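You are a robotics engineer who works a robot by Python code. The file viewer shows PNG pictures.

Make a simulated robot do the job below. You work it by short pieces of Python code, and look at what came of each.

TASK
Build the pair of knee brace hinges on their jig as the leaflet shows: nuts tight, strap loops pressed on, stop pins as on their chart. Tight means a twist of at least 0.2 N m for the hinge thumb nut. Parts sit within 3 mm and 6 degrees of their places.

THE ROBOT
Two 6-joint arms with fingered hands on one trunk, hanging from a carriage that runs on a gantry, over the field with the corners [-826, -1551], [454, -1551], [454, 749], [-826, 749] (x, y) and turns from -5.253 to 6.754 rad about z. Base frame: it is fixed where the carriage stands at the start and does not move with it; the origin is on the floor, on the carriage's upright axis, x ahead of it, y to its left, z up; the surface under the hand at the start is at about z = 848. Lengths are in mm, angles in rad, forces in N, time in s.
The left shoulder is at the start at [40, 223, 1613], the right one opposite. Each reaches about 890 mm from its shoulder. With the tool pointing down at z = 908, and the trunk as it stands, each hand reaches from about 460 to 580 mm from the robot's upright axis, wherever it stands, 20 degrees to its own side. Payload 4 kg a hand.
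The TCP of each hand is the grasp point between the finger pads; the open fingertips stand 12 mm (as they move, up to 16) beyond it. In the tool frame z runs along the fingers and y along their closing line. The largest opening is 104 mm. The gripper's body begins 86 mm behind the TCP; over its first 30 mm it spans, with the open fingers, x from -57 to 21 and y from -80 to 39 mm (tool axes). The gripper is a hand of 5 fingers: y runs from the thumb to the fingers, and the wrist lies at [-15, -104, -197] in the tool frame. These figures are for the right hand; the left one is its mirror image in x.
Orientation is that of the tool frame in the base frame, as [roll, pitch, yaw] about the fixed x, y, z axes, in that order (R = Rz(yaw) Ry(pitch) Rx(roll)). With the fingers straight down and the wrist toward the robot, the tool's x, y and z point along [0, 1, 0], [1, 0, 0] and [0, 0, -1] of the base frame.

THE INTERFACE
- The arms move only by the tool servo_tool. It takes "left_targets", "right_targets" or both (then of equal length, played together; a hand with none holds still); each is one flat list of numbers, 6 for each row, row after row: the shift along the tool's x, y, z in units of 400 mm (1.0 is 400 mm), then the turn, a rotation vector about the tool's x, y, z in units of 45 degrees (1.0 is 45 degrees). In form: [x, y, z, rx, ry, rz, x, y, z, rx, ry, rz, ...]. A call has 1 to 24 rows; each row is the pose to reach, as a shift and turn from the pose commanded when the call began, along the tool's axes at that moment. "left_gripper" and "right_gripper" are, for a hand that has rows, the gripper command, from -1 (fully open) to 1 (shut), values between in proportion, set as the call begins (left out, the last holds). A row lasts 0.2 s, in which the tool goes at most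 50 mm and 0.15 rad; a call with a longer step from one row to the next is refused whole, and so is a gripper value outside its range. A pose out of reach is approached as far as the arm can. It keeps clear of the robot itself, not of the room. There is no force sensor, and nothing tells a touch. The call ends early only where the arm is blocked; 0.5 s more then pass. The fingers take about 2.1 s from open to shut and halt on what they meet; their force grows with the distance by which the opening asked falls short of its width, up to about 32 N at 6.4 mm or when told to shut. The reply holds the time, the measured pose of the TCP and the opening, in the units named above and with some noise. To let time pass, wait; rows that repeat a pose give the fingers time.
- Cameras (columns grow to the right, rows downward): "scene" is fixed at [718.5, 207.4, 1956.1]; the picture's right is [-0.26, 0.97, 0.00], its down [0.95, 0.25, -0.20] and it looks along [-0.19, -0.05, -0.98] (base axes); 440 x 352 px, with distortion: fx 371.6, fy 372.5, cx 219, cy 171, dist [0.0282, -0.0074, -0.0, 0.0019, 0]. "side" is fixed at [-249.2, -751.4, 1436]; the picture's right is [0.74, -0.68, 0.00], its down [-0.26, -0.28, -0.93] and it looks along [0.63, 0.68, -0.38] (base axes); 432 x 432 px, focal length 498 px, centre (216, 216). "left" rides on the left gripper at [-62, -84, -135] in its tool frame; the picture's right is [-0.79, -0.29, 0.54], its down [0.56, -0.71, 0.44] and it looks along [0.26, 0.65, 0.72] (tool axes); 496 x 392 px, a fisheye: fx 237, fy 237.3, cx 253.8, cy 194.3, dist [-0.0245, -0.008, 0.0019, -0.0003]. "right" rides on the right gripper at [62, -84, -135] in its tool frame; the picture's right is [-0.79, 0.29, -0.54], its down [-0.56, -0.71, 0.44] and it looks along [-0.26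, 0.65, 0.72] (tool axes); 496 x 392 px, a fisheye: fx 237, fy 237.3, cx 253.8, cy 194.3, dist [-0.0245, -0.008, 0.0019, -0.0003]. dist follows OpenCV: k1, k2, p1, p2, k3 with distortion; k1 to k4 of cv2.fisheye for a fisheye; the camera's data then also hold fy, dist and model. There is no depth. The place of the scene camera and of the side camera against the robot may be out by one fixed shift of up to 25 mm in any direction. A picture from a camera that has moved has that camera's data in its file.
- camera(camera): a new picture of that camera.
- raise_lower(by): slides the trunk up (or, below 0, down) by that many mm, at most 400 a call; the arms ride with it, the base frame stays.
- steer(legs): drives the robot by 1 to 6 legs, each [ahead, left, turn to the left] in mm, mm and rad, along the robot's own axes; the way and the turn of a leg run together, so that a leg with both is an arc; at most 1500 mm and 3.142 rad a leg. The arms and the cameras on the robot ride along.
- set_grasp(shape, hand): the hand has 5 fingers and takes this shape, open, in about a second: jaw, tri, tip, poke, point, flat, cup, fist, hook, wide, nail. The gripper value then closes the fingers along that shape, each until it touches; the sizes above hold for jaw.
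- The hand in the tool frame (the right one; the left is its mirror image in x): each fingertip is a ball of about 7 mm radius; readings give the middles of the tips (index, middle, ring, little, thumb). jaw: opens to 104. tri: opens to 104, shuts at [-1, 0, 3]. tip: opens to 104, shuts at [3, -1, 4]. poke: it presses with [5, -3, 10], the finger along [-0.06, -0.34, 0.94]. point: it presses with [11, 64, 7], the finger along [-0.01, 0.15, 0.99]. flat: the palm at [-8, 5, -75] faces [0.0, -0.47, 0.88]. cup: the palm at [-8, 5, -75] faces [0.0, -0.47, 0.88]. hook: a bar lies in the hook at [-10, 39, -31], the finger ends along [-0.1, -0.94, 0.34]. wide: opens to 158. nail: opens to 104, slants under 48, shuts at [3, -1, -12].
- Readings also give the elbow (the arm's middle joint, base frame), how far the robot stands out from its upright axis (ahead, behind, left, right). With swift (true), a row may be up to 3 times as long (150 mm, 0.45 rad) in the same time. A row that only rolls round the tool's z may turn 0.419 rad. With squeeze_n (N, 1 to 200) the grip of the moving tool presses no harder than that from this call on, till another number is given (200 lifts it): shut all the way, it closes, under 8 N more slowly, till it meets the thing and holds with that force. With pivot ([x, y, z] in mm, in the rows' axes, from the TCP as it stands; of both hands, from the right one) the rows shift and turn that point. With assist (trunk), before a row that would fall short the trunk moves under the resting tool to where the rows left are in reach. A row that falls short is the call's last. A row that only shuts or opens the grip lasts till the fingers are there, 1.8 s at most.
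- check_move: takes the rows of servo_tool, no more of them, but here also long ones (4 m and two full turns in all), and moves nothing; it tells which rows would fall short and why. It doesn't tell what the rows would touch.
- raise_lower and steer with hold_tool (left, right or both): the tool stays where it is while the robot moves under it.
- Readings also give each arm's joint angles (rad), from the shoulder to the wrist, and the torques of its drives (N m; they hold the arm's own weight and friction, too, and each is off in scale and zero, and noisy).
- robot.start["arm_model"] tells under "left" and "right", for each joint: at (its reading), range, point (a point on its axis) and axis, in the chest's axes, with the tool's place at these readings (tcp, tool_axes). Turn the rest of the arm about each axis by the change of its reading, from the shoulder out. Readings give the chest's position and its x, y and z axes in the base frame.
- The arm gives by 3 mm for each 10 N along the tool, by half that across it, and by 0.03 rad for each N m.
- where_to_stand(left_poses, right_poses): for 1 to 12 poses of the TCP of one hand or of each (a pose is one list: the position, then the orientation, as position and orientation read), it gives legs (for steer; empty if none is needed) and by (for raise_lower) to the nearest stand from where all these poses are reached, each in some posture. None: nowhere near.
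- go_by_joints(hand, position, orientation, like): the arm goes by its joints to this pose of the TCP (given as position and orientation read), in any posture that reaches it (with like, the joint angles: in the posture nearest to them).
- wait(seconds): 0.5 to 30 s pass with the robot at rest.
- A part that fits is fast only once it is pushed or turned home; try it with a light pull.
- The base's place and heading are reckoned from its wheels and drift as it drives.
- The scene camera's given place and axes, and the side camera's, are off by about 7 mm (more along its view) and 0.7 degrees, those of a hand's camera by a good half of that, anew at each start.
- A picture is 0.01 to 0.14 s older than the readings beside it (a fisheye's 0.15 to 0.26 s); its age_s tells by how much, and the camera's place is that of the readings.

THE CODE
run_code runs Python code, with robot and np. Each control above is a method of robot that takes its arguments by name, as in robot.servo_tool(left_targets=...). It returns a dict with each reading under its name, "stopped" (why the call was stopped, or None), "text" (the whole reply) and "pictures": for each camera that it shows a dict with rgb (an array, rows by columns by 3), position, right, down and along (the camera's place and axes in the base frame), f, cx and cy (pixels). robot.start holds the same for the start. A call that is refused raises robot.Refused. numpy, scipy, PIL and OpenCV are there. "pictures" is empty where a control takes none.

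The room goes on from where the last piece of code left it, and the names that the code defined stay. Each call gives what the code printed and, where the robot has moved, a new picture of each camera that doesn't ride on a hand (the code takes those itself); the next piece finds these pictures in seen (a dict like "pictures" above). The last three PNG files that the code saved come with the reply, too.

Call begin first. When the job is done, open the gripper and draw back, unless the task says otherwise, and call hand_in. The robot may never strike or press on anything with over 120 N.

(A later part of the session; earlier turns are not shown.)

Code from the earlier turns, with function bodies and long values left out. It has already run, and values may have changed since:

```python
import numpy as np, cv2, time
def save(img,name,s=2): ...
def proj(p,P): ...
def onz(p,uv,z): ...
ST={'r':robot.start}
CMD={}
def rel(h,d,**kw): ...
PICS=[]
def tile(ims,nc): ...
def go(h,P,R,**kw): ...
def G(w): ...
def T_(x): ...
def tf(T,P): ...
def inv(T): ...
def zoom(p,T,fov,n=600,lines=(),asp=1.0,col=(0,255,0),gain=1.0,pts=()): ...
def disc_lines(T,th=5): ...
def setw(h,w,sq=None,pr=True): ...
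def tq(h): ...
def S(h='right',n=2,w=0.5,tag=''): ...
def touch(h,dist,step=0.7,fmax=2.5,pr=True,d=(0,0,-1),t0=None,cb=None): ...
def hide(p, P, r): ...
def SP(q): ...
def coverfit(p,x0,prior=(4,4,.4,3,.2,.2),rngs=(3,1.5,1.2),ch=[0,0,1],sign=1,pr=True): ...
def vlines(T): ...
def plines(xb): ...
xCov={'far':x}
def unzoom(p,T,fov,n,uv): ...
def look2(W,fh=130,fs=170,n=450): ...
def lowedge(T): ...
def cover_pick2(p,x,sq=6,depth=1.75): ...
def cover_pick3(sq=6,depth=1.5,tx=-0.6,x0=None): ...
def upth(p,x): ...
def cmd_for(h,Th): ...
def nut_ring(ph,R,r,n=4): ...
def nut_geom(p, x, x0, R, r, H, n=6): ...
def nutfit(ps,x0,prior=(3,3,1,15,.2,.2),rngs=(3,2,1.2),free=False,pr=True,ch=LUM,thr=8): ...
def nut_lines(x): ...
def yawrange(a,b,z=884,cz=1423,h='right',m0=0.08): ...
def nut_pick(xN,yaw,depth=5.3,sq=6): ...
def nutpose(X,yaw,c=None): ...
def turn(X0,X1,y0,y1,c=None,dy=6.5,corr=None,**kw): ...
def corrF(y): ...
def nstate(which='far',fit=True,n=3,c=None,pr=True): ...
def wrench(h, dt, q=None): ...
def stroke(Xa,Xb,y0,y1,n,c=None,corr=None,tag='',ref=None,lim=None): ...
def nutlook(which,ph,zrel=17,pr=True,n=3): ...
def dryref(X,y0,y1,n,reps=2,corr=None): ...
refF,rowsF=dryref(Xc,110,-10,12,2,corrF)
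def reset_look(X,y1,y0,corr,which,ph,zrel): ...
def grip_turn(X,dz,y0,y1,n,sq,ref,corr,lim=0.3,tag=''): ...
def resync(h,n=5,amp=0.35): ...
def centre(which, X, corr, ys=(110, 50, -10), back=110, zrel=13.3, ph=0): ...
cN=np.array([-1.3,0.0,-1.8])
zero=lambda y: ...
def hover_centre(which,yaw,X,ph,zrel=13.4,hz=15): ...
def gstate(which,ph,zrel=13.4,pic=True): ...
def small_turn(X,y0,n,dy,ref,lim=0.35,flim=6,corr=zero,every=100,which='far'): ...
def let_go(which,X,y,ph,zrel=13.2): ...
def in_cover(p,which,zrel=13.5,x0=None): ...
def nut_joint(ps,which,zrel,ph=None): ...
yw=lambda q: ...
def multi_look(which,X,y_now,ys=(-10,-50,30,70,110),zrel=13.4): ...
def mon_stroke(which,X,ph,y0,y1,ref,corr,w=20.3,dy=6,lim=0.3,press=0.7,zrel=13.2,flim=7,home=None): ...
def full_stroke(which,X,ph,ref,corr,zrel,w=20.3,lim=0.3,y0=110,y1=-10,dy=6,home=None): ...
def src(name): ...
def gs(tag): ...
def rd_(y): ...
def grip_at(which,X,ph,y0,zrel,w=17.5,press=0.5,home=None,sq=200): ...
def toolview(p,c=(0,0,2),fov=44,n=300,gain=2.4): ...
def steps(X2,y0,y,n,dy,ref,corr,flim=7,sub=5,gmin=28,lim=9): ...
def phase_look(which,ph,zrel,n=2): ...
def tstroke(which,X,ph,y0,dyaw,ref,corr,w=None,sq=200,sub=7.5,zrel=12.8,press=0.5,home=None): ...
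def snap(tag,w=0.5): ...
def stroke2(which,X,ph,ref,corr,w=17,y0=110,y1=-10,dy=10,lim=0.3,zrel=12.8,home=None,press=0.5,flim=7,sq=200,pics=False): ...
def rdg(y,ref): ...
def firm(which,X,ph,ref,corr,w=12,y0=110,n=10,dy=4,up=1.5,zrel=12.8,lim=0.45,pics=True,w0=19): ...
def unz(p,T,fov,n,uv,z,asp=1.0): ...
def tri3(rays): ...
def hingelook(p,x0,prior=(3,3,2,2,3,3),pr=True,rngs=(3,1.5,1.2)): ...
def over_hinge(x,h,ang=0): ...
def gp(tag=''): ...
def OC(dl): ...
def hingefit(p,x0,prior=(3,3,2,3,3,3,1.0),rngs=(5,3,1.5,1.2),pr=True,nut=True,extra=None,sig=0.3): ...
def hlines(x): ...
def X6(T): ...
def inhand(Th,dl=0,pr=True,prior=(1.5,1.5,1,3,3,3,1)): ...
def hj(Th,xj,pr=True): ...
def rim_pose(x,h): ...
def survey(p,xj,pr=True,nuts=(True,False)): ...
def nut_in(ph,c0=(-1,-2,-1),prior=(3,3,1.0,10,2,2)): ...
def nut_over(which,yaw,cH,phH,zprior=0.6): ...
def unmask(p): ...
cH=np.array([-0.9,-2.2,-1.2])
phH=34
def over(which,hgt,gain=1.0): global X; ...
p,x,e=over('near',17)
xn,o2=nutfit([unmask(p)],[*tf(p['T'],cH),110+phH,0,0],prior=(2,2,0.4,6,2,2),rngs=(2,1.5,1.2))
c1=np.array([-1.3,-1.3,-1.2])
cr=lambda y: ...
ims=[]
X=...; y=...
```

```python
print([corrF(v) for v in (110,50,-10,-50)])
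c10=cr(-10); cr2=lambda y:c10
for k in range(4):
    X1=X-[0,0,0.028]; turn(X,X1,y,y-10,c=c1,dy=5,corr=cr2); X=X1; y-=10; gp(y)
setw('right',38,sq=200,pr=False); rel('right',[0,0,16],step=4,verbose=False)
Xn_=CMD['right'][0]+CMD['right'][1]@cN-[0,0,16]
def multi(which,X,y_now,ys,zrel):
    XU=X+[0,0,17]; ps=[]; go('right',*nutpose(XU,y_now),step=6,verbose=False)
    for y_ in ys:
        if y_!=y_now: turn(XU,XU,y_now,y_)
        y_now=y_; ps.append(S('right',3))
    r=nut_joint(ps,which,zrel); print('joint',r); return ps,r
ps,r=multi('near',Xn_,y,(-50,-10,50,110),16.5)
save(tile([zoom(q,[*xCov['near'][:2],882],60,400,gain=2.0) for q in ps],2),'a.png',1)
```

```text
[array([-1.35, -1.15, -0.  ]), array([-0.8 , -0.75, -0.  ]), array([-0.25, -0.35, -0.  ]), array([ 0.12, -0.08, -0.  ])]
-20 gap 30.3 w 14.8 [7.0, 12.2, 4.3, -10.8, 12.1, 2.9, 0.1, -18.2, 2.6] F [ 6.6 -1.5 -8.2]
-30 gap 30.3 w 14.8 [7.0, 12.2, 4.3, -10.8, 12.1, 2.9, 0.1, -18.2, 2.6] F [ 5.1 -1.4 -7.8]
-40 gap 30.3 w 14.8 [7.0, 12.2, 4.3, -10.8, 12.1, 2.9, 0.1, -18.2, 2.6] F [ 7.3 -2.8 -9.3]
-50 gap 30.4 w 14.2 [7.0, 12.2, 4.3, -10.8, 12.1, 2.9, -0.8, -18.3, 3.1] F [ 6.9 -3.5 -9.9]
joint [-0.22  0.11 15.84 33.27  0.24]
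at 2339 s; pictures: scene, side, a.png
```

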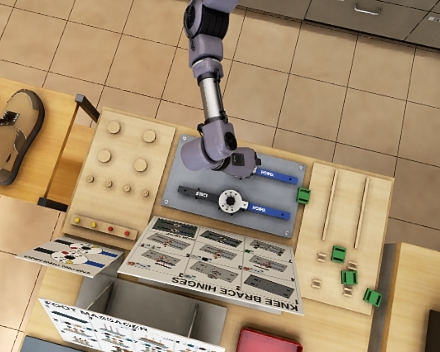

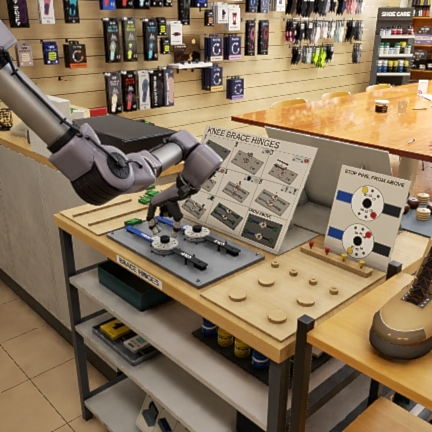

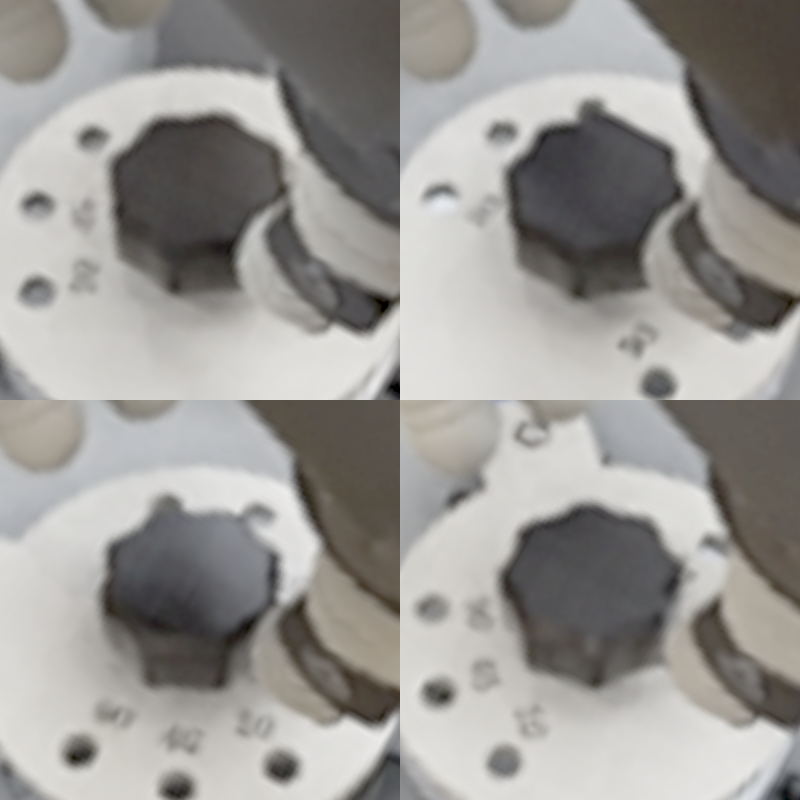

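```python
def run_stroke(which,X,ph,zrel,w=18,up=1.8,y0=110,y1=-10,dy=10,ref=None,corr=None,flim=6,lim=0.28,home=None,pics=False):
    ref=ref or refF; corr=corr or corrF
    import io,contextlib
    with contextlib.redirect_stdout(io.StringIO()):
        resync('right'); X,x,xn=hover_centre(which,y0,X,ph,zrel,hz=max(15,zrel+3))
    X2=X+[0,0,up]; cr=lambda y: corr(y)-corr(y0); ims=[]; rows=[]; why='end'; a=(xn[3]-x[3]+90)%45
    go('right',*nutpose(X2+[0,0,3],y0),step=5,verbose=False); go('right',*nutpose(X2,y0),step=1.5,verbose=False)
    setw('right',28,sq=200,pr=False); setw('right',w,pr=False); y=y0
    if home is not None:
        sh=np.clip(np.asarray(home)-x[:2],-0.8,0.8); X2=X2+[sh[0],sh[1],0]; go('right',*nutpose(X2,y0),verbose=False)
    while y>y1+0.1:
        turn(X2,X2,y,y-dy,dy=5 if dy>6 else 2.5,corr=cr); y-=dy; W=wrench('right',tq('right')-ref(y))[0]; t=np.array(ST['r']['right_fingertips'])[[0,1,4]]
        rows.append([y,*W[:3],W[5],(t[0,1]+t[1,1])/2-t[2,1],ST['r']['right_width'],t[2,0]])
        if pics: im=toolview(S('right',1,0)); cv2.putText(im,'%d'%y,(5,18),0,0.6,(255,0,0),2); ims.append(im)
        if np.hypot(*W[:2])>flim: why='side'; break
        if rows[-1][5]<27: why='grip'; break
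        if len(rows)>2 and np.mean([r[4] for r in rows[-3:]])>lim: why='twist'; break
    rows=np.array(rows)
    setw('right',38,sq=200,pr=False); hz=max(14,zrel+1.5); rel('right',[0,0,hz],step=5,verbose=False); XU=X2+[0,0,hz]; turn(XU,XU,y,y0)
    b=phase_look(which,(a-(y0-y))%45,zrel)
    print('==',why,'y',y,'F',rows[:,1:4].mean(0).round(1),'Mz %.2f'%rows[:,4].mean(),'phase %.1f -> %.1f (if followed %.1f)'%(a,b[0]%45,(a-(y0-y))%45),'h %.1f'%b[1],'cover',b[2:].round(1),'\n   Mz',rows[:,4].round(2).tolist(),'\n   gap',rows[:,5].round(1).tolist(),'w %.1f'%rows[:,6].mean())
    if ims: save(tile(ims,4),'a.png',1)
    return X2-[0,0,up],b[0]%45,why,b[1]
Xc=np.r_[Xn_[:2],872.5+14.0]; phN=33; zr=15.8
for k in range(4):
    Xc,phN,why,h_=run_stroke('near',Xc,phN,zr,home=(473.1,200),pics=(k==3)); zr-=0.3
    if why!='end': break
```

```text
== end y -10 F [-0.8 -0.6  0.7] Mz 0.04 phase 33.8 -> 8.6 (if followed 3.8) h 15.8 cover [473.3 201.3  89.8] 
   Mz [0.13, -0.01, 0.07, 0.03, 0.0, -0.04, 0.02, 0.05, -0.13, 0.09, 0.11, 0.15] 
   gap [35.2, 35.2, 33.2, 33.2, 34.8, 34.0, 34.2, 35.2, 35.2, 36.8, 37.1, 36.0] w 18.6
== end y -10 F [-0.9  0.4  0.1] Mz 0.07 phase 8.8 -> 27.6 (if followed 23.8) h 15.1 cover [472.2 200.8  89.9] 
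   Mz [0.24, 0.0, 0.09, 0.06, 0.0, 0.12, -0.01, -0.03, 0.02, 0.11, 0.13, 0.1] 
   gap [32.9, 33.2, 33.2, 33.2, 32.6, 32.6, 32.6, 35.8, 33.6, 33.8, 35.9, 33.7] w 19.0
== end y -10 F [-2.  -0.9  0.8] Mz 0.05 phase 25.9 -> 3.3 (if followed 40.9) h 15.0 cover [473.1 201.6  89.8] 
   Mz [0.1, 0.04, 0.08, -0.02, -0.03, 0.15, 0.0, 0.07, 0.07, -0.0, 0.12, 0.04] 
   gap [34.0, 34.5, 35.1, 35.1, 34.1, 34.1, 33.7, 35.6, 35.2, 34.2, 33.3, 35.2] w 19.5
== end y -10 F [-0.6  0.6  0.2] Mz 0.03 phase 3.3 -> 23.9 (if followed 18.3) h 14.1 cover [473.  200.   89.8] 
   Mz [0.13, 0.02, 0.07, 0.03, 0.18, 0.07, -0.05, -0.01, -0.06, -0.03, -0.02, 0.07] 
   gap [33.2, 33.8, 34.6, 34.6, 34.7, 34.7, 34.7, 34.7, 34.2, 34.2, 34.2, 30.6] w 20.0
at 2460 s; pictures: scene, side, a.png
```

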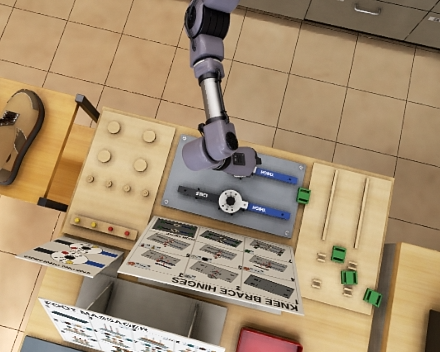

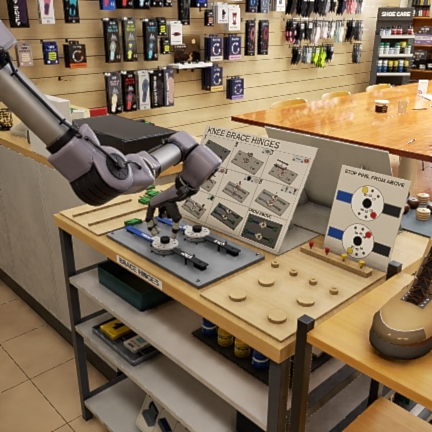

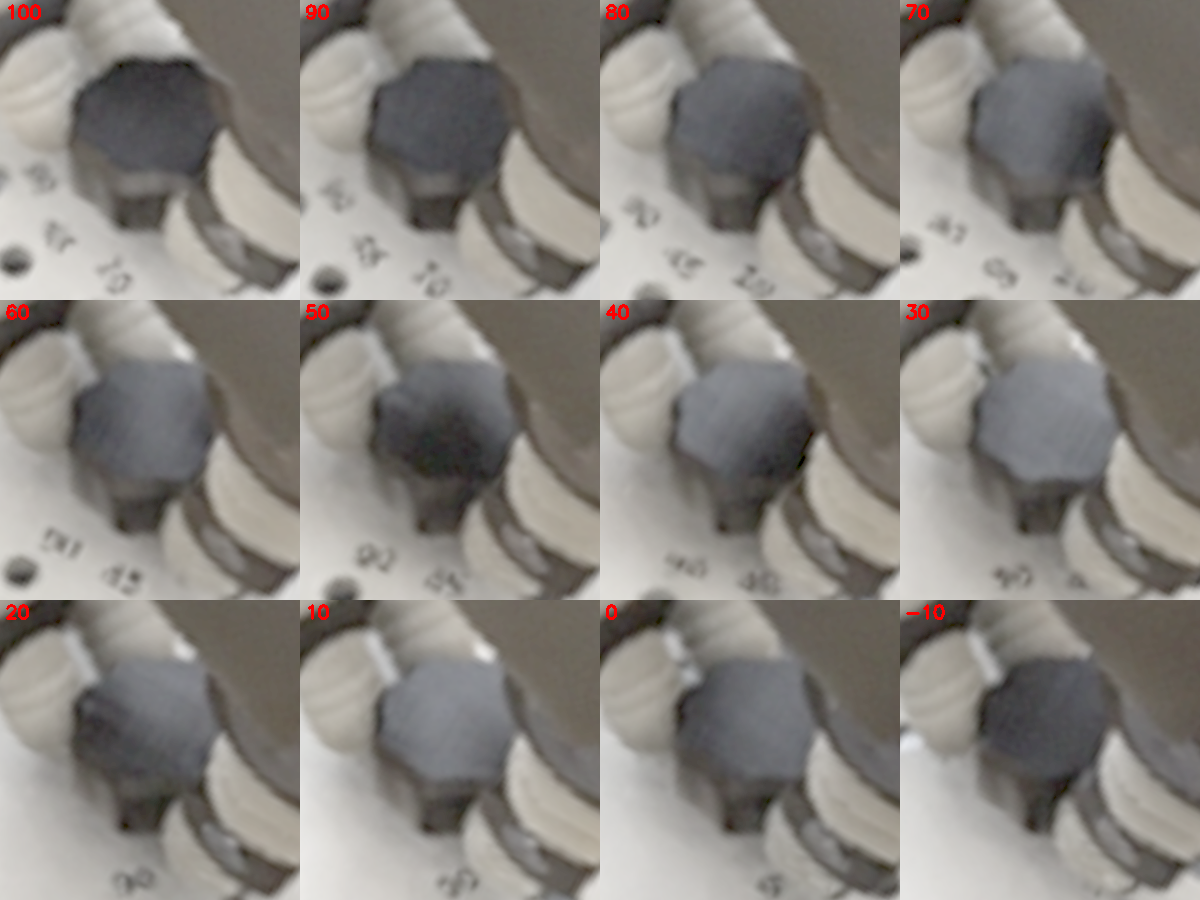

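```python
for k in range(5):
    ph0=phN; Xc,phN,why,h_=run_stroke('near',Xc,phN,zr,home=(473.1,200),pics=True); zr=max(12.9,zr-0.32)
    slip=(phN-(ph0-120)+15)%45-15; print('slip',slip)
    if why!='end' or abs(slip-5)>9: break
```

```text
== end y -10 F [-2.3  0.2  0.7] Mz 0.07 phase 23.4 -> 39.5 (if followed 38.4) h 14.6 cover [472.  200.1  90.1] 
   Mz [0.23, 0.06, -0.06, 0.1, 0.07, 0.06, -0.08, 0.04, 0.19, 0.02, 0.17, 0.01] 
   gap [33.2, 33.2, 33.2, 33.2, 34.2, 32.4, 32.4, 31.8, 31.8, 33.0, 33.0, 33.0] w 22.0
slip 0.5754064043910603
== end y -10 F [-0.7  0.4  0.1] Mz 0.02 phase 40.0 -> 40.0 (if followed 10.0) h 14.0 cover [473.5 201.2  89.7] 
   Mz [0.15, -0.09, 0.07, 0.03, 0.01, -0.02, 0.01, -0.0, 0.08, 0.09, -0.05, 0.02] 
   gap [31.4, 32.0, 33.3, 32.6, 35.2, 34.2, 34.2, 35.4, 34.3, 33.6, 35.0, 33.8] w 18.4
slip -14.481312454931896
at 2519 s; pictures: scene, side, a.png
```

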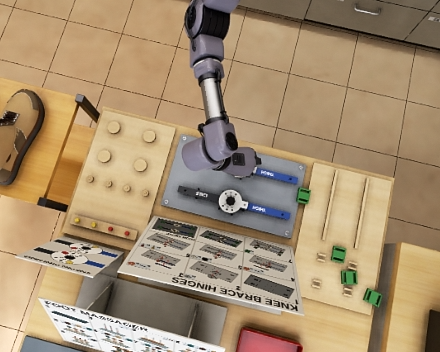

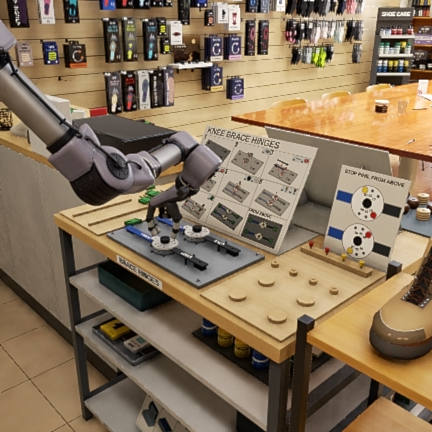

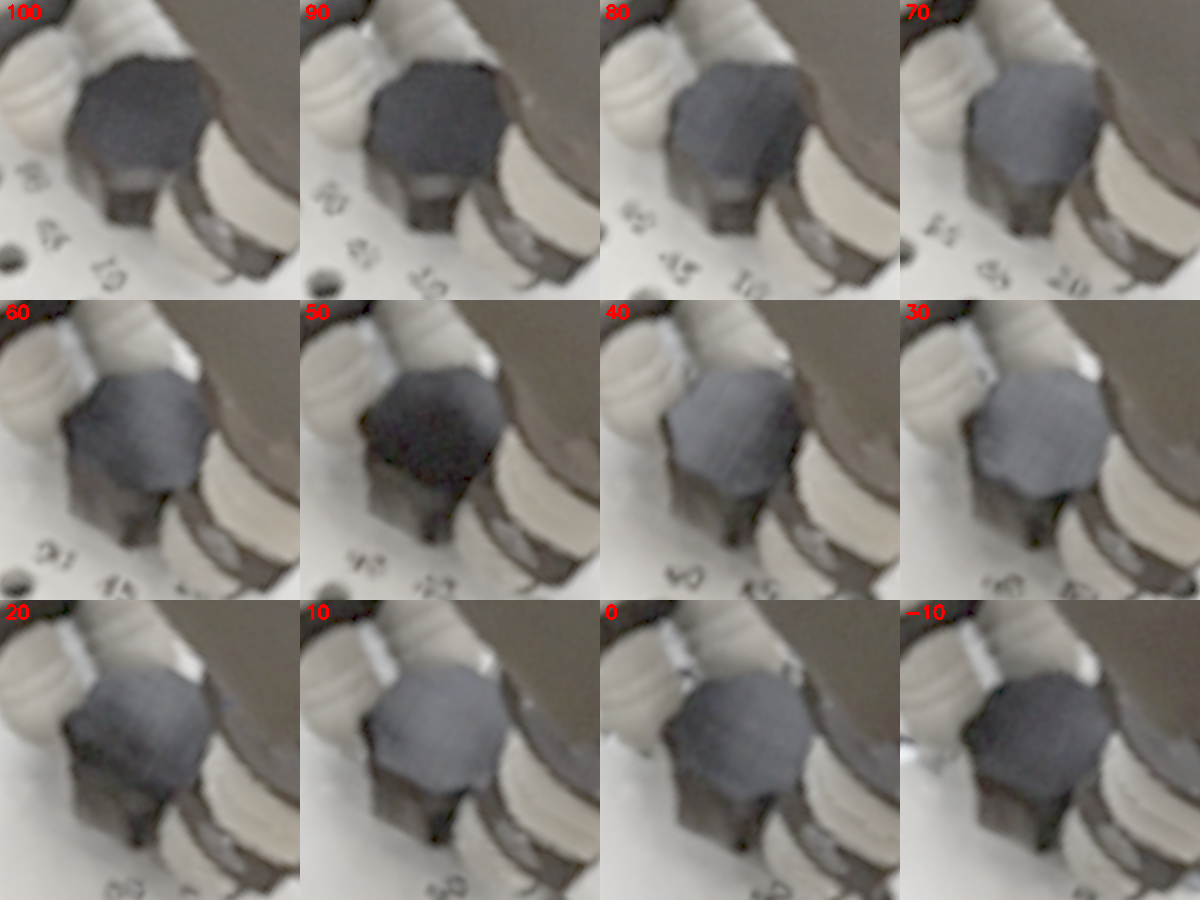

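```python
for k in range(3):
    Xc,phN,why,h_=run_stroke('near',Xc,phN,zr,w=17.5,home=(473.1,200),pics=True); zr=max(12.9,zr-0.3)
    if why!='end': break
ps,r=multi('near',Xc,110,(110,50,-10,-50),zr); XU=Xc+[0,0,17]; turn(XU,XU,-50,110)
```

```text
== end y -10 F [-0.8  0.1 -0.2] Mz 0.02 phase 39.7 -> 18.4 (if followed 9.7) h 13.7 cover [472.5 200.9  89.9] 
   Mz [0.11, -0.06, -0.05, 0.04, -0.05, 0.04, 0.02, 0.01, -0.0, 0.09, -0.0, 0.05] 
   gap [34.2, 34.0, 34.7, 34.6, 34.2, 34.4, 34.1, 34.9, 35.2, 35.2, 35.2, 34.0] w 19.5
== end y -10 F [-1.6  1.4  1. ] Mz 0.05 phase 17.2 -> 28.7 (if followed 32.2) h 13.1 cover [471.8 199.8  90. ] 
   Mz [0.07, 0.15, 0.04, 0.01, 0.1, 0.13, 0.03, -0.09, -0.03, -0.04, 0.07, 0.2] 
   gap [31.4, 32.2, 32.2, 32.2, 33.1, 31.9, 32.0, 33.1, 33.1, 33.1, 32.2, 32.9] w 20.6
== end y -10 F [-1.4  0.2  0.2] Mz 0.04 phase 28.6 -> 2.8 (if followed 43.6) h 13.5 cover [473.2 201.1  89.7] 
   Mz [0.04, 0.11, 0.02, 0.16, 0.07, -0.02, -0.07, 0.01, -0.02, 0.01, 0.13, 0.02] 
   gap [34.3, 35.0, 34.2, 34.8, 33.8, 36.8, 34.6, 34.0, 34.8, 35.6, 34.4, 35.7] w 19.0
joint [-0.08  0.21 13.16  1.3   0.16]
at 2623 s; pictures: scene, side, a.png
```

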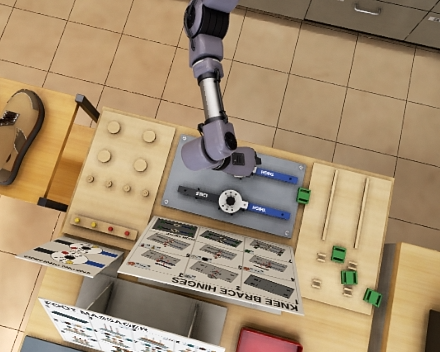

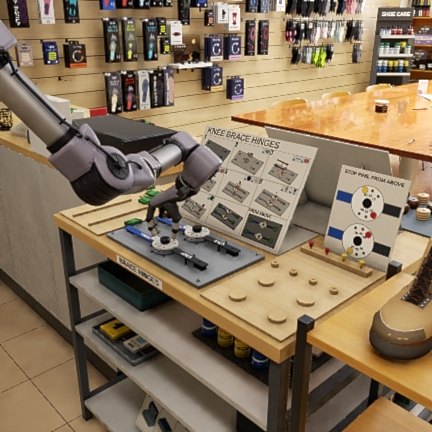

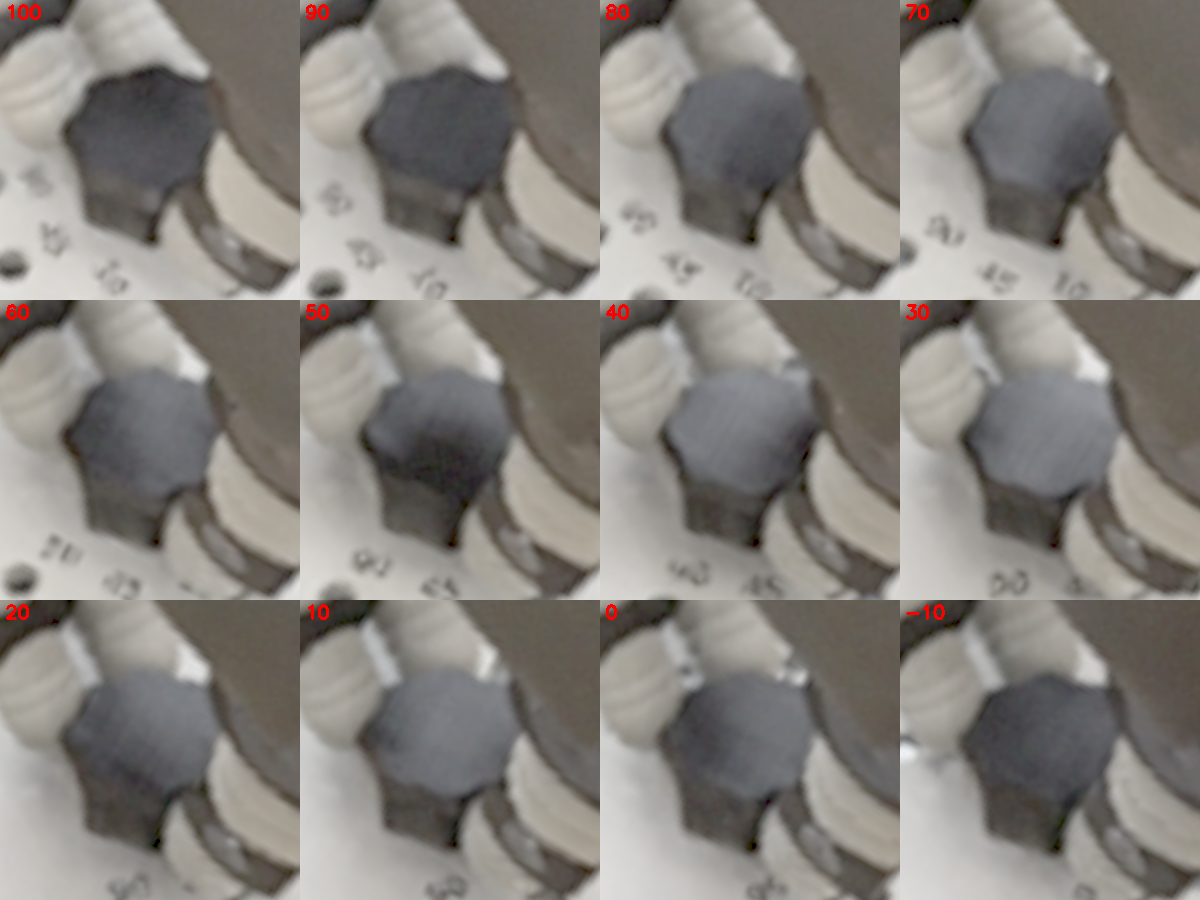

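```python
zr=12.9
Xc,phN,why,h_=run_stroke('near',Xc,phN,zr,w=17,up=1.5,home=(473.1,200),pics=True); import shutil; shutil.copy('a.png','b.png')
if why=='end' and abs((phN-(2.8-120)+15)%45-15-5)<9: Xc,phN,why,h_=run_stroke('near',Xc,phN,zr,w=17,up=1.5,home=(473.1,200),pics=True)
```

```text
== end y -10 F [-2.2  0.2  0.5] Mz 0.04 phase 2.7 -> 26.5 (if followed 17.7) h 12.9 cover [473.2 198.6  89.1] 
   Mz [0.14, 0.0, -0.1, 0.06, 0.13, 0.12, 0.02, 0.01, -0.03, -0.07, 0.02, 0.18] 
   gap [33.4, 33.0, 33.0, 33.0, 33.8, 32.6, 32.6, 32.6, 34.9, 33.2, 33.2, 33.0] w 19.1
== end y -10 F [-1.5  1.  -0.1] Mz 0.13 phase 26.7 -> 31.8 (if followed 41.7) h 13.2 cover [472.4 198.7  88.9] 
   Mz [0.13, -0.0, 0.09, 0.11, 0.15, 0.01, 0.1, 0.22, 0.2, 0.13, 0.14, 0.33] 
   gap [34.6, 34.8, 33.2, 34.0, 34.2, 33.4, 33.0, 33.0, 33.6, 32.9, 32.3, 31.8] w 19.8
at 2680 s; pictures: scene, side, b.png, a.png
```

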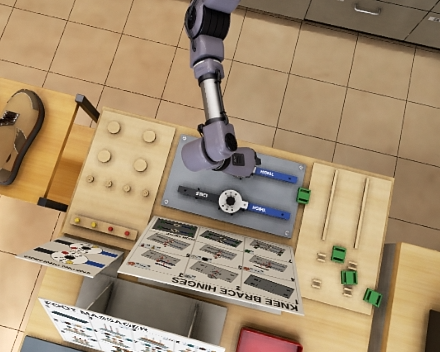

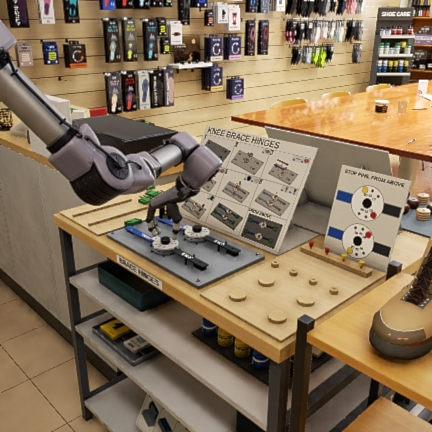

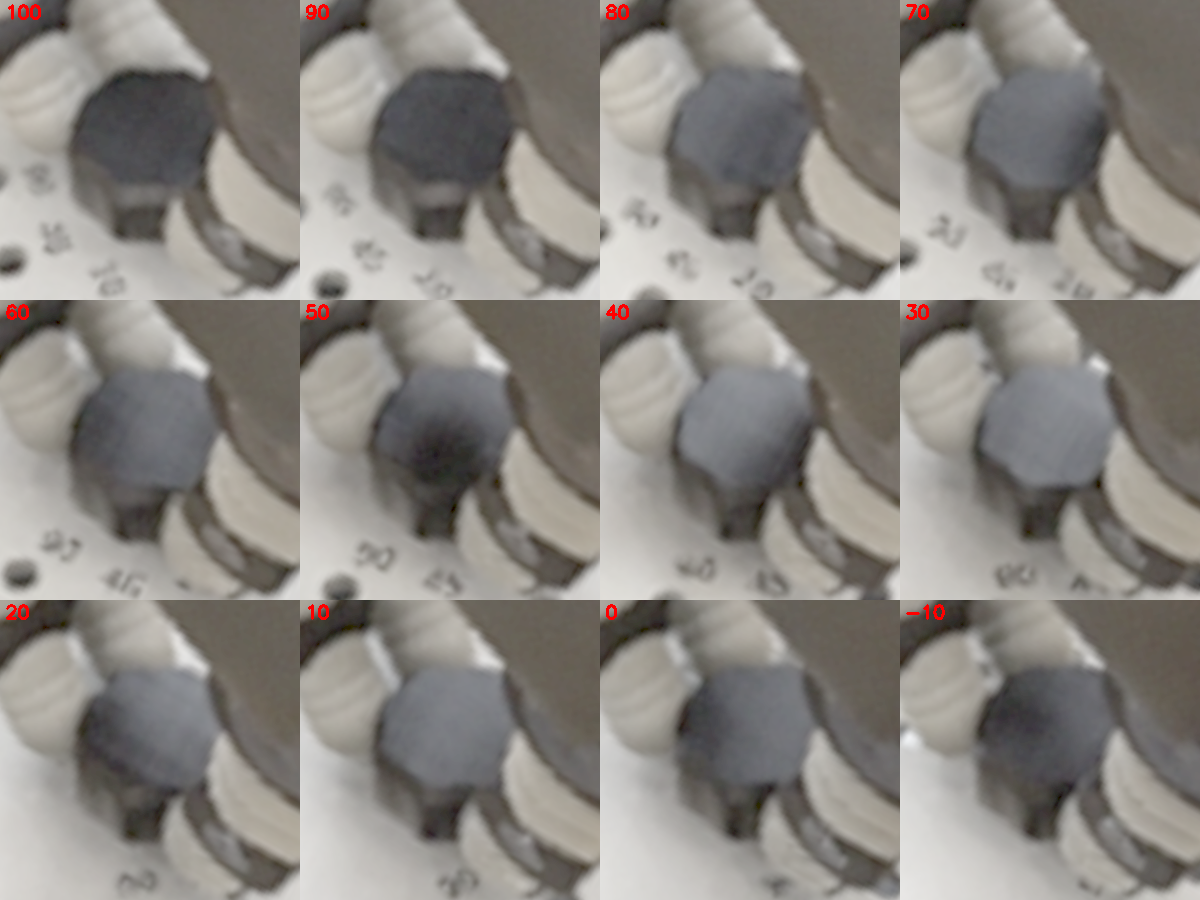

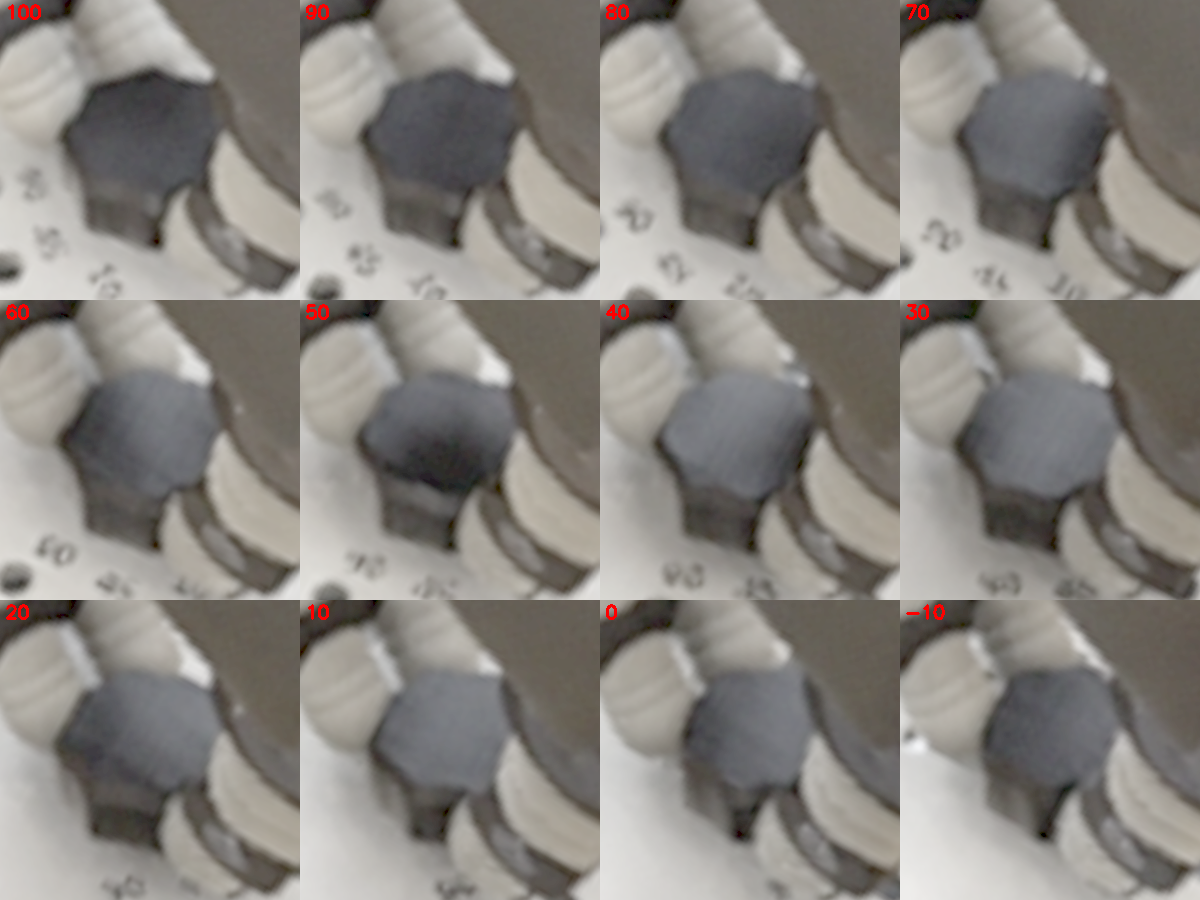

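```python
def firm2(which,X,ph,w=14.5,y0=110,n=10,dy=4,up=1.2,zrel=12.8,lim=0.29,home=None):
    import io,contextlib
    with contextlib.redirect_stdout(io.StringIO()):
        resync('right'); X,x,xn=hover_centre(which,y0,X,ph,zrel)
    a=phase_look(which,xn[3]%45,zrel); X2=X+[0,0,up]; cr=lambda y: corrF(y)-corrF(y0); ims=[]; M=[]
    go('right',*nutpose(X2+[0,0,3],y0),step=5,verbose=False); go('right',*nutpose(X2,y0),step=1.5,verbose=False)
    setw('right',28,sq=200,pr=False); setw('right',19,pr=False); setw('right',w,pr=False); W,g=rdg(y0,refF); y=y0
    for k in range(n):
        t=np.array(ST['r']['right_fingertips'])[4]
        if g<29.5 or np.hypot(*W[:2])>6 or (t[0]<-2.3 and t[2]<2.2): print('stop'); break
        if len(M)>3 and np.mean(M[-4:])>lim: print('tight'); break
        turn(X2,X2,y,y-dy,dy=2.5,corr=cr); y-=dy; W,g=rdg(y,refF); M.append(W[5]); ims.append(toolview(S('right',1,0)))
    setw('right',38,sq=200,pr=False); rel('right',[0,0,13],step=5,verbose=False); XU=X2+[0,0,13]; turn(XU,XU,y,y0)
    b=phase_look(which,(a[0]-8)%45,zrel); print('== meanMz %.2f'%np.mean(M[1:] or [0]),'phase %.1f -> %.1f'%(a[0],b[0]),'h %.1f %.1f'%(a[1],b[1]),'cover',b[2:].round(1))
    if ims: save(tile(ims,4),'a.png',1)
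    return X,b[0]%45
Xc,phN=firm2('near',Xc,phN)
```

```text
110.0 F [ 0.4  1.5 -2.8] Mz 0.27 gap 32.0 w 17.0 [6.6, 14.6, 3.2, -9.7, 17.5, 3.5, 0.8, -15.9, 2.1]
106.0 F [-2.5  0.7  0.3] Mz 0.22 gap 32.5 w 17.9 [7.2, 14.2, 4.0, -9.7, 17.5, 3.5, 0.6, -16.6, 3.3]
102.0 F [-3.6  0.2  2. ] Mz 0.11 gap 31.4 w 17.0 [6.7, 13.5, 2.9, -9.7, 17.5, 3.5, -1.0, -15.9, 2.7]
 98.0 F [-4.5  1.3  1.6] Mz 0.12 gap 30.9 w 17.6 [6.7, 13.5, 2.9, -9.9, 17.2, 3.9, -0.6, -15.6, 1.8]
 94.0 F [-4.9  1.1  2.1] Mz 0.21 gap 31.5 w 17.2 [6.7, 13.5, 2.9, -9.9, 17.2, 3.9, -0.9, -16.2, 3.1]
 90.0 F [-5.6  0.9  2. ] Mz 0.20 gap 31.2 w 17.8 [7.3, 12.8, 3.2, -9.9, 17.2, 3.9, -0.9, -16.2, 3.1]
 86.0 F [-4.8  2.7  1.2] Mz 0.37 gap 31.0 w 17.8 [6.5, 12.2, 2.1, -9.9, 17.2, 3.9, 0.3, -16.3, 3.0]
 82.0 F [-5.1  2.3  1.6] Mz 0.21 gap 30.2 w 17.2 [8.0, 13.1, 2.6, -9.1, 18.1, 4.2, 0.3, -14.6, 1.4]
 78.0 F [-3.9  1.   1.9] Mz 0.30 gap 27.6 w 17.0 [6.4, 12.9, 2.6, -9.7, 15.7, 2.3, 2.2, -13.3, 2.3]
stop
== meanMz 0.22 phase 31.0 -> 25.7 h 13.3 13.4 cover [472.3 199.8  89. ]
at 2704 s; pictures: scene, side, a.png
```

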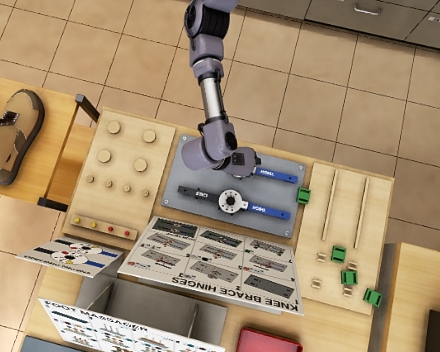

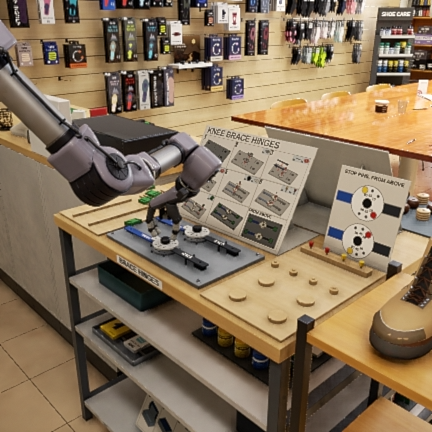

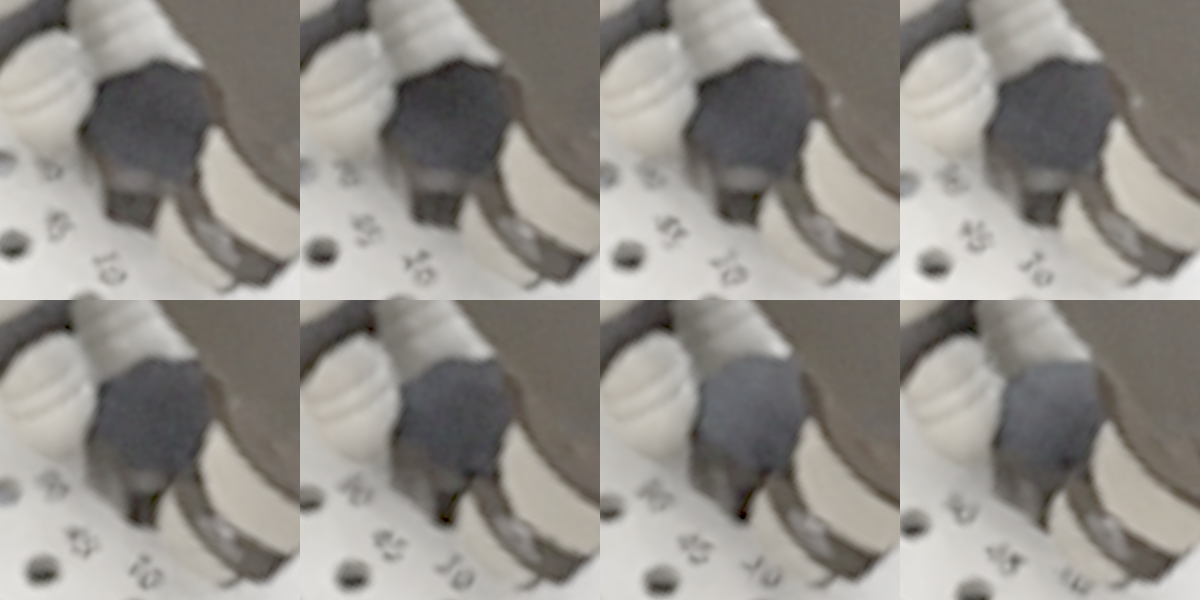

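```python
import io,contextlib
for k in range(2):
    a=phase_look('near',phN,12.8)
    with contextlib.redirect_stdout(io.StringIO()) as f_:
        Xc,why,ims=stroke2('near',Xc,phN,refF,corrF,home=(473.1,200),pics=True)
    print(f_.getvalue()[f_.getvalue().find('=='):])
    b=phase_look('near',(a[0]-5)%45,12.8); phN=b[0]%45; print('phase',a[0],'->',b[0],'h',b[1],'cover',b[2:])
    save(tile(ims,4),'ab'[k]+'.png',1)
    if why!='end': break
```

```text
== end y -10 meanF [ 0.6 -0.2  3.8] meanMz -0.01 
 Mz [0.08, -0.07, -0.09, -0.05, -0.04, -0.03, -0.07, 0.01, 0.03, 0.01, 0.01, 0.1] 
 gap [27.8, 32.4, 32.8, 32.8, 34.4, 31.2, 27.0, 32.2, 33.6, 34.0, 34.0, 33.4]

phase 24.388750970308152 -> 2.4290803098240517 h 12.53825513680846 cover [472.19 200.45  89.91]
== end y -10 meanF [-0.7 -0.8  5.8] meanMz 0.01 
 Mz [0.03, 0.07, -0.01, -0.02, -0.01, 0.02, -0.05, -0.22, 0.07, -0.02, 0.16, 0.05] 
 gap [33.6, 29.2, 31.0, 33.8, 30.0, 32.6, 32.6, 31.6, 34.5, 31.2, 33.5, 32.7]

phase 2.402779592274541 -> 28.68554077653986 h 12.755782519375089 cover [472.2  200.54  89.94]
at 2773 s; pictures: scene, side, a.png, b.png
```

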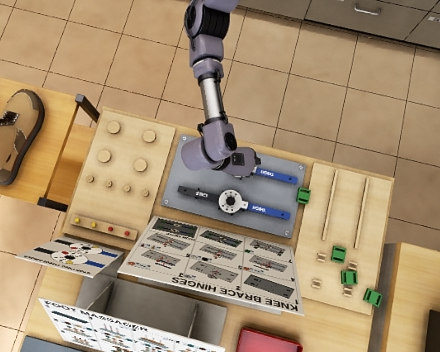

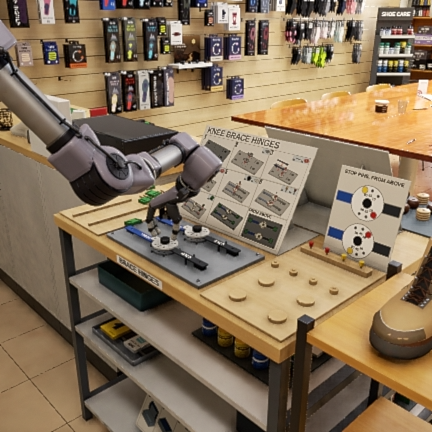

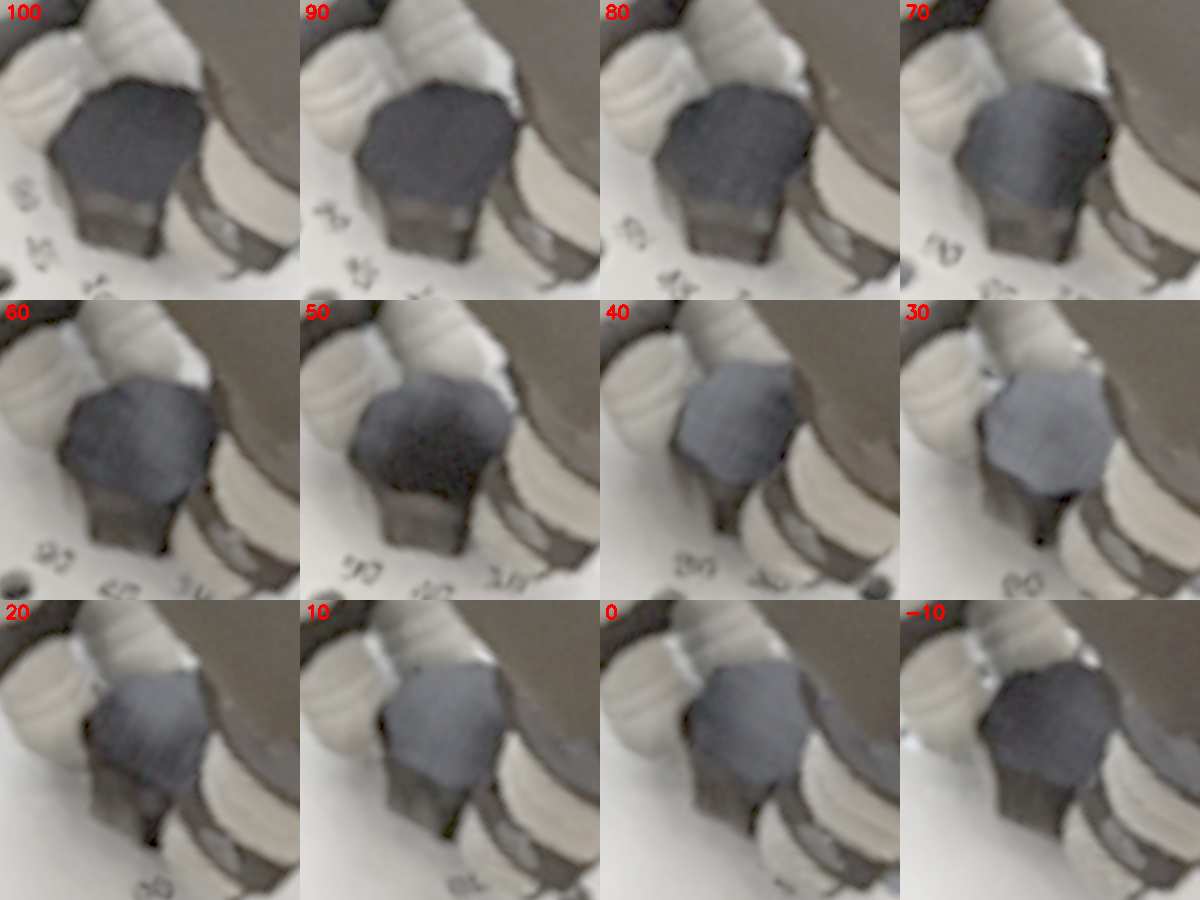

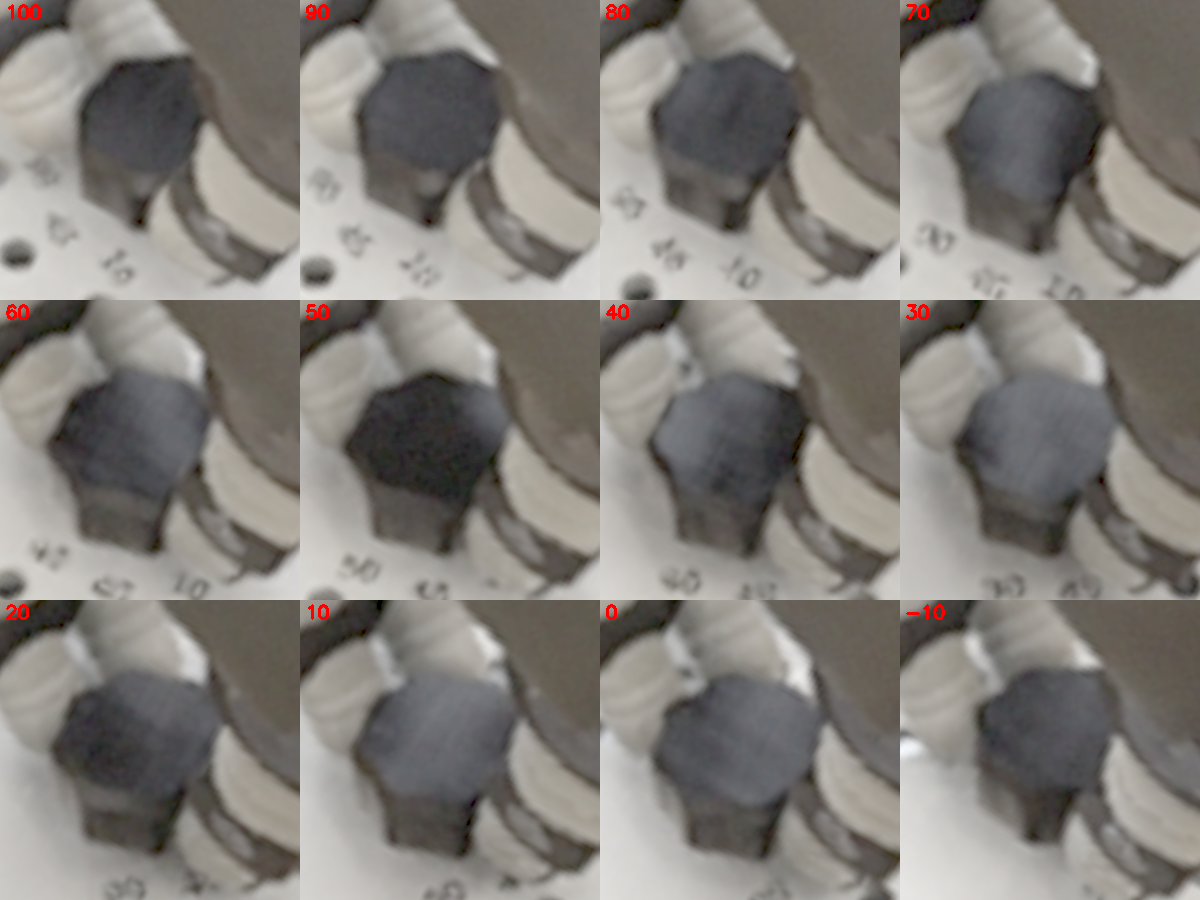

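```python
Xc,phN=firm2('near',Xc,phN,w=15,n=9,up=1.4,lim=0.27)
```

```text
110.0 F [ 1.5  0.3 -0.4] Mz 0.22 gap 32.2 w 18.9 [6.8, 16.3, 2.9, -10.2, 17.4, 3.3, 0.0, -15.3, 1.2]
106.0 F [ 1.2 -0.2 -1. ] Mz 0.27 gap 33.1 w 19.0 [6.8, 16.3, 2.9, -10.2, 16.7, 4.4, -0.9, -16.6, 1.5]
102.0 F [1.2 0.1 1.1] Mz 0.18 gap 34.4 w 19.3 [6.8, 16.3, 2.9, -9.9, 17.8, 3.5, -0.5, -17.3, 1.6]
 98.0 F [-2.6  0.8  0.1] Mz 0.02 gap 30.1 w 18.8 [6.6, 14.2, 3.2, -9.5, 17.1, 3.9, 1.6, -14.4, 3.7]
 94.0 F [-4.9 -0.8  3.4] Mz 0.13 gap 30.9 w 18.7 [6.4, 14.5, 3.2, -10.5, 17.2, 3.4, 0.0, -15.0, 1.6]
 90.0 F [-5.5 -0.7  3.7] Mz -0.01 gap 30.9 w 18.6 [6.4, 14.5, 3.2, -10.1, 17.2, 4.1, -1.1, -15.1, 1.8]
 86.0 F [-5.8  0.2  2.7] Mz 0.14 gap 31.2 w 18.4 [7.0, 12.4, 3.5, -10.1, 17.2, 4.1, -2.2, -16.4, 2.6]
 82.0 F [-6.1 -0.8  5.1] Mz 0.12 gap 30.5 w 18.1 [7.0, 12.4, 3.5, -10.1, 18.4, 3.1, -1.8, -15.1, 1.6]
stop
== meanMz 0.10 phase 29.5 -> 28.0 h 12.8 12.8 cover [472.4 200.6  89.2]
at 2797 s; pictures: scene, side, a.png
```

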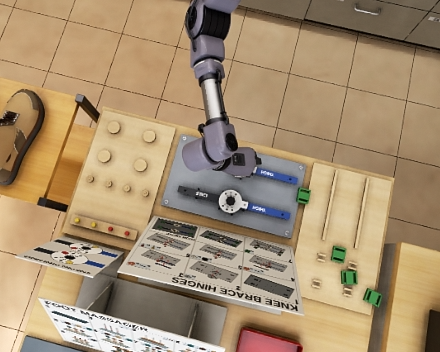

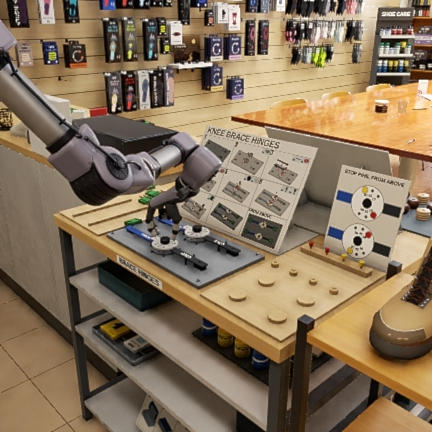

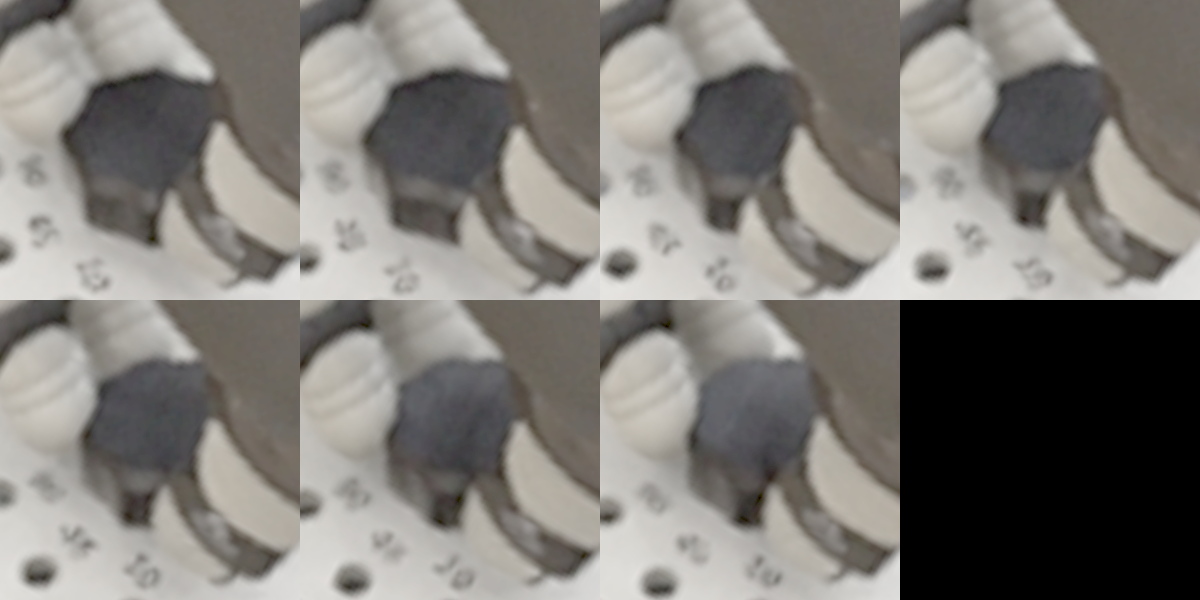

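```python
for k in range(2):
    a=phase_look('near',phN,12.8)
    with contextlib.redirect_stdout(io.StringIO()) as f_:
        Xc,why,ims=stroke2('near',Xc,phN,refF,corrF,home=(473.1,200),pics=True)
    print(f_.getvalue()[f_.getvalue().find('=='):])
    b=phase_look('near',(a[0]-5)%45,12.8); phN=b[0]%45; print('phase',a[0],'->',b[0],'h',b[1],'cover',b[2:])
    save(tile(ims,4),'ab'[k]+'.png',1)
    if why!='end' or abs((a[0]-b[0]+22.5)%45-22.5)<4: break
```

```text
== side y 10 meanF [-1.5  0.4  3.4] meanMz 0.01 
 Mz [0.06, -0.03, 0.03, 0.17, 0.06, 0.05, -0.07, -0.0, -0.11, -0.09] 
 gap [30.8, 34.2, 32.7, 29.4, 30.8, 33.8, 32.7, 32.2, 33.6, 31.8]

phase 27.208132950532587 -> 19.664133343649823 h 12.974313972228344 cover [473.01 200.68  90.01]
at 2828 s; pictures: scene, side, a.png
```

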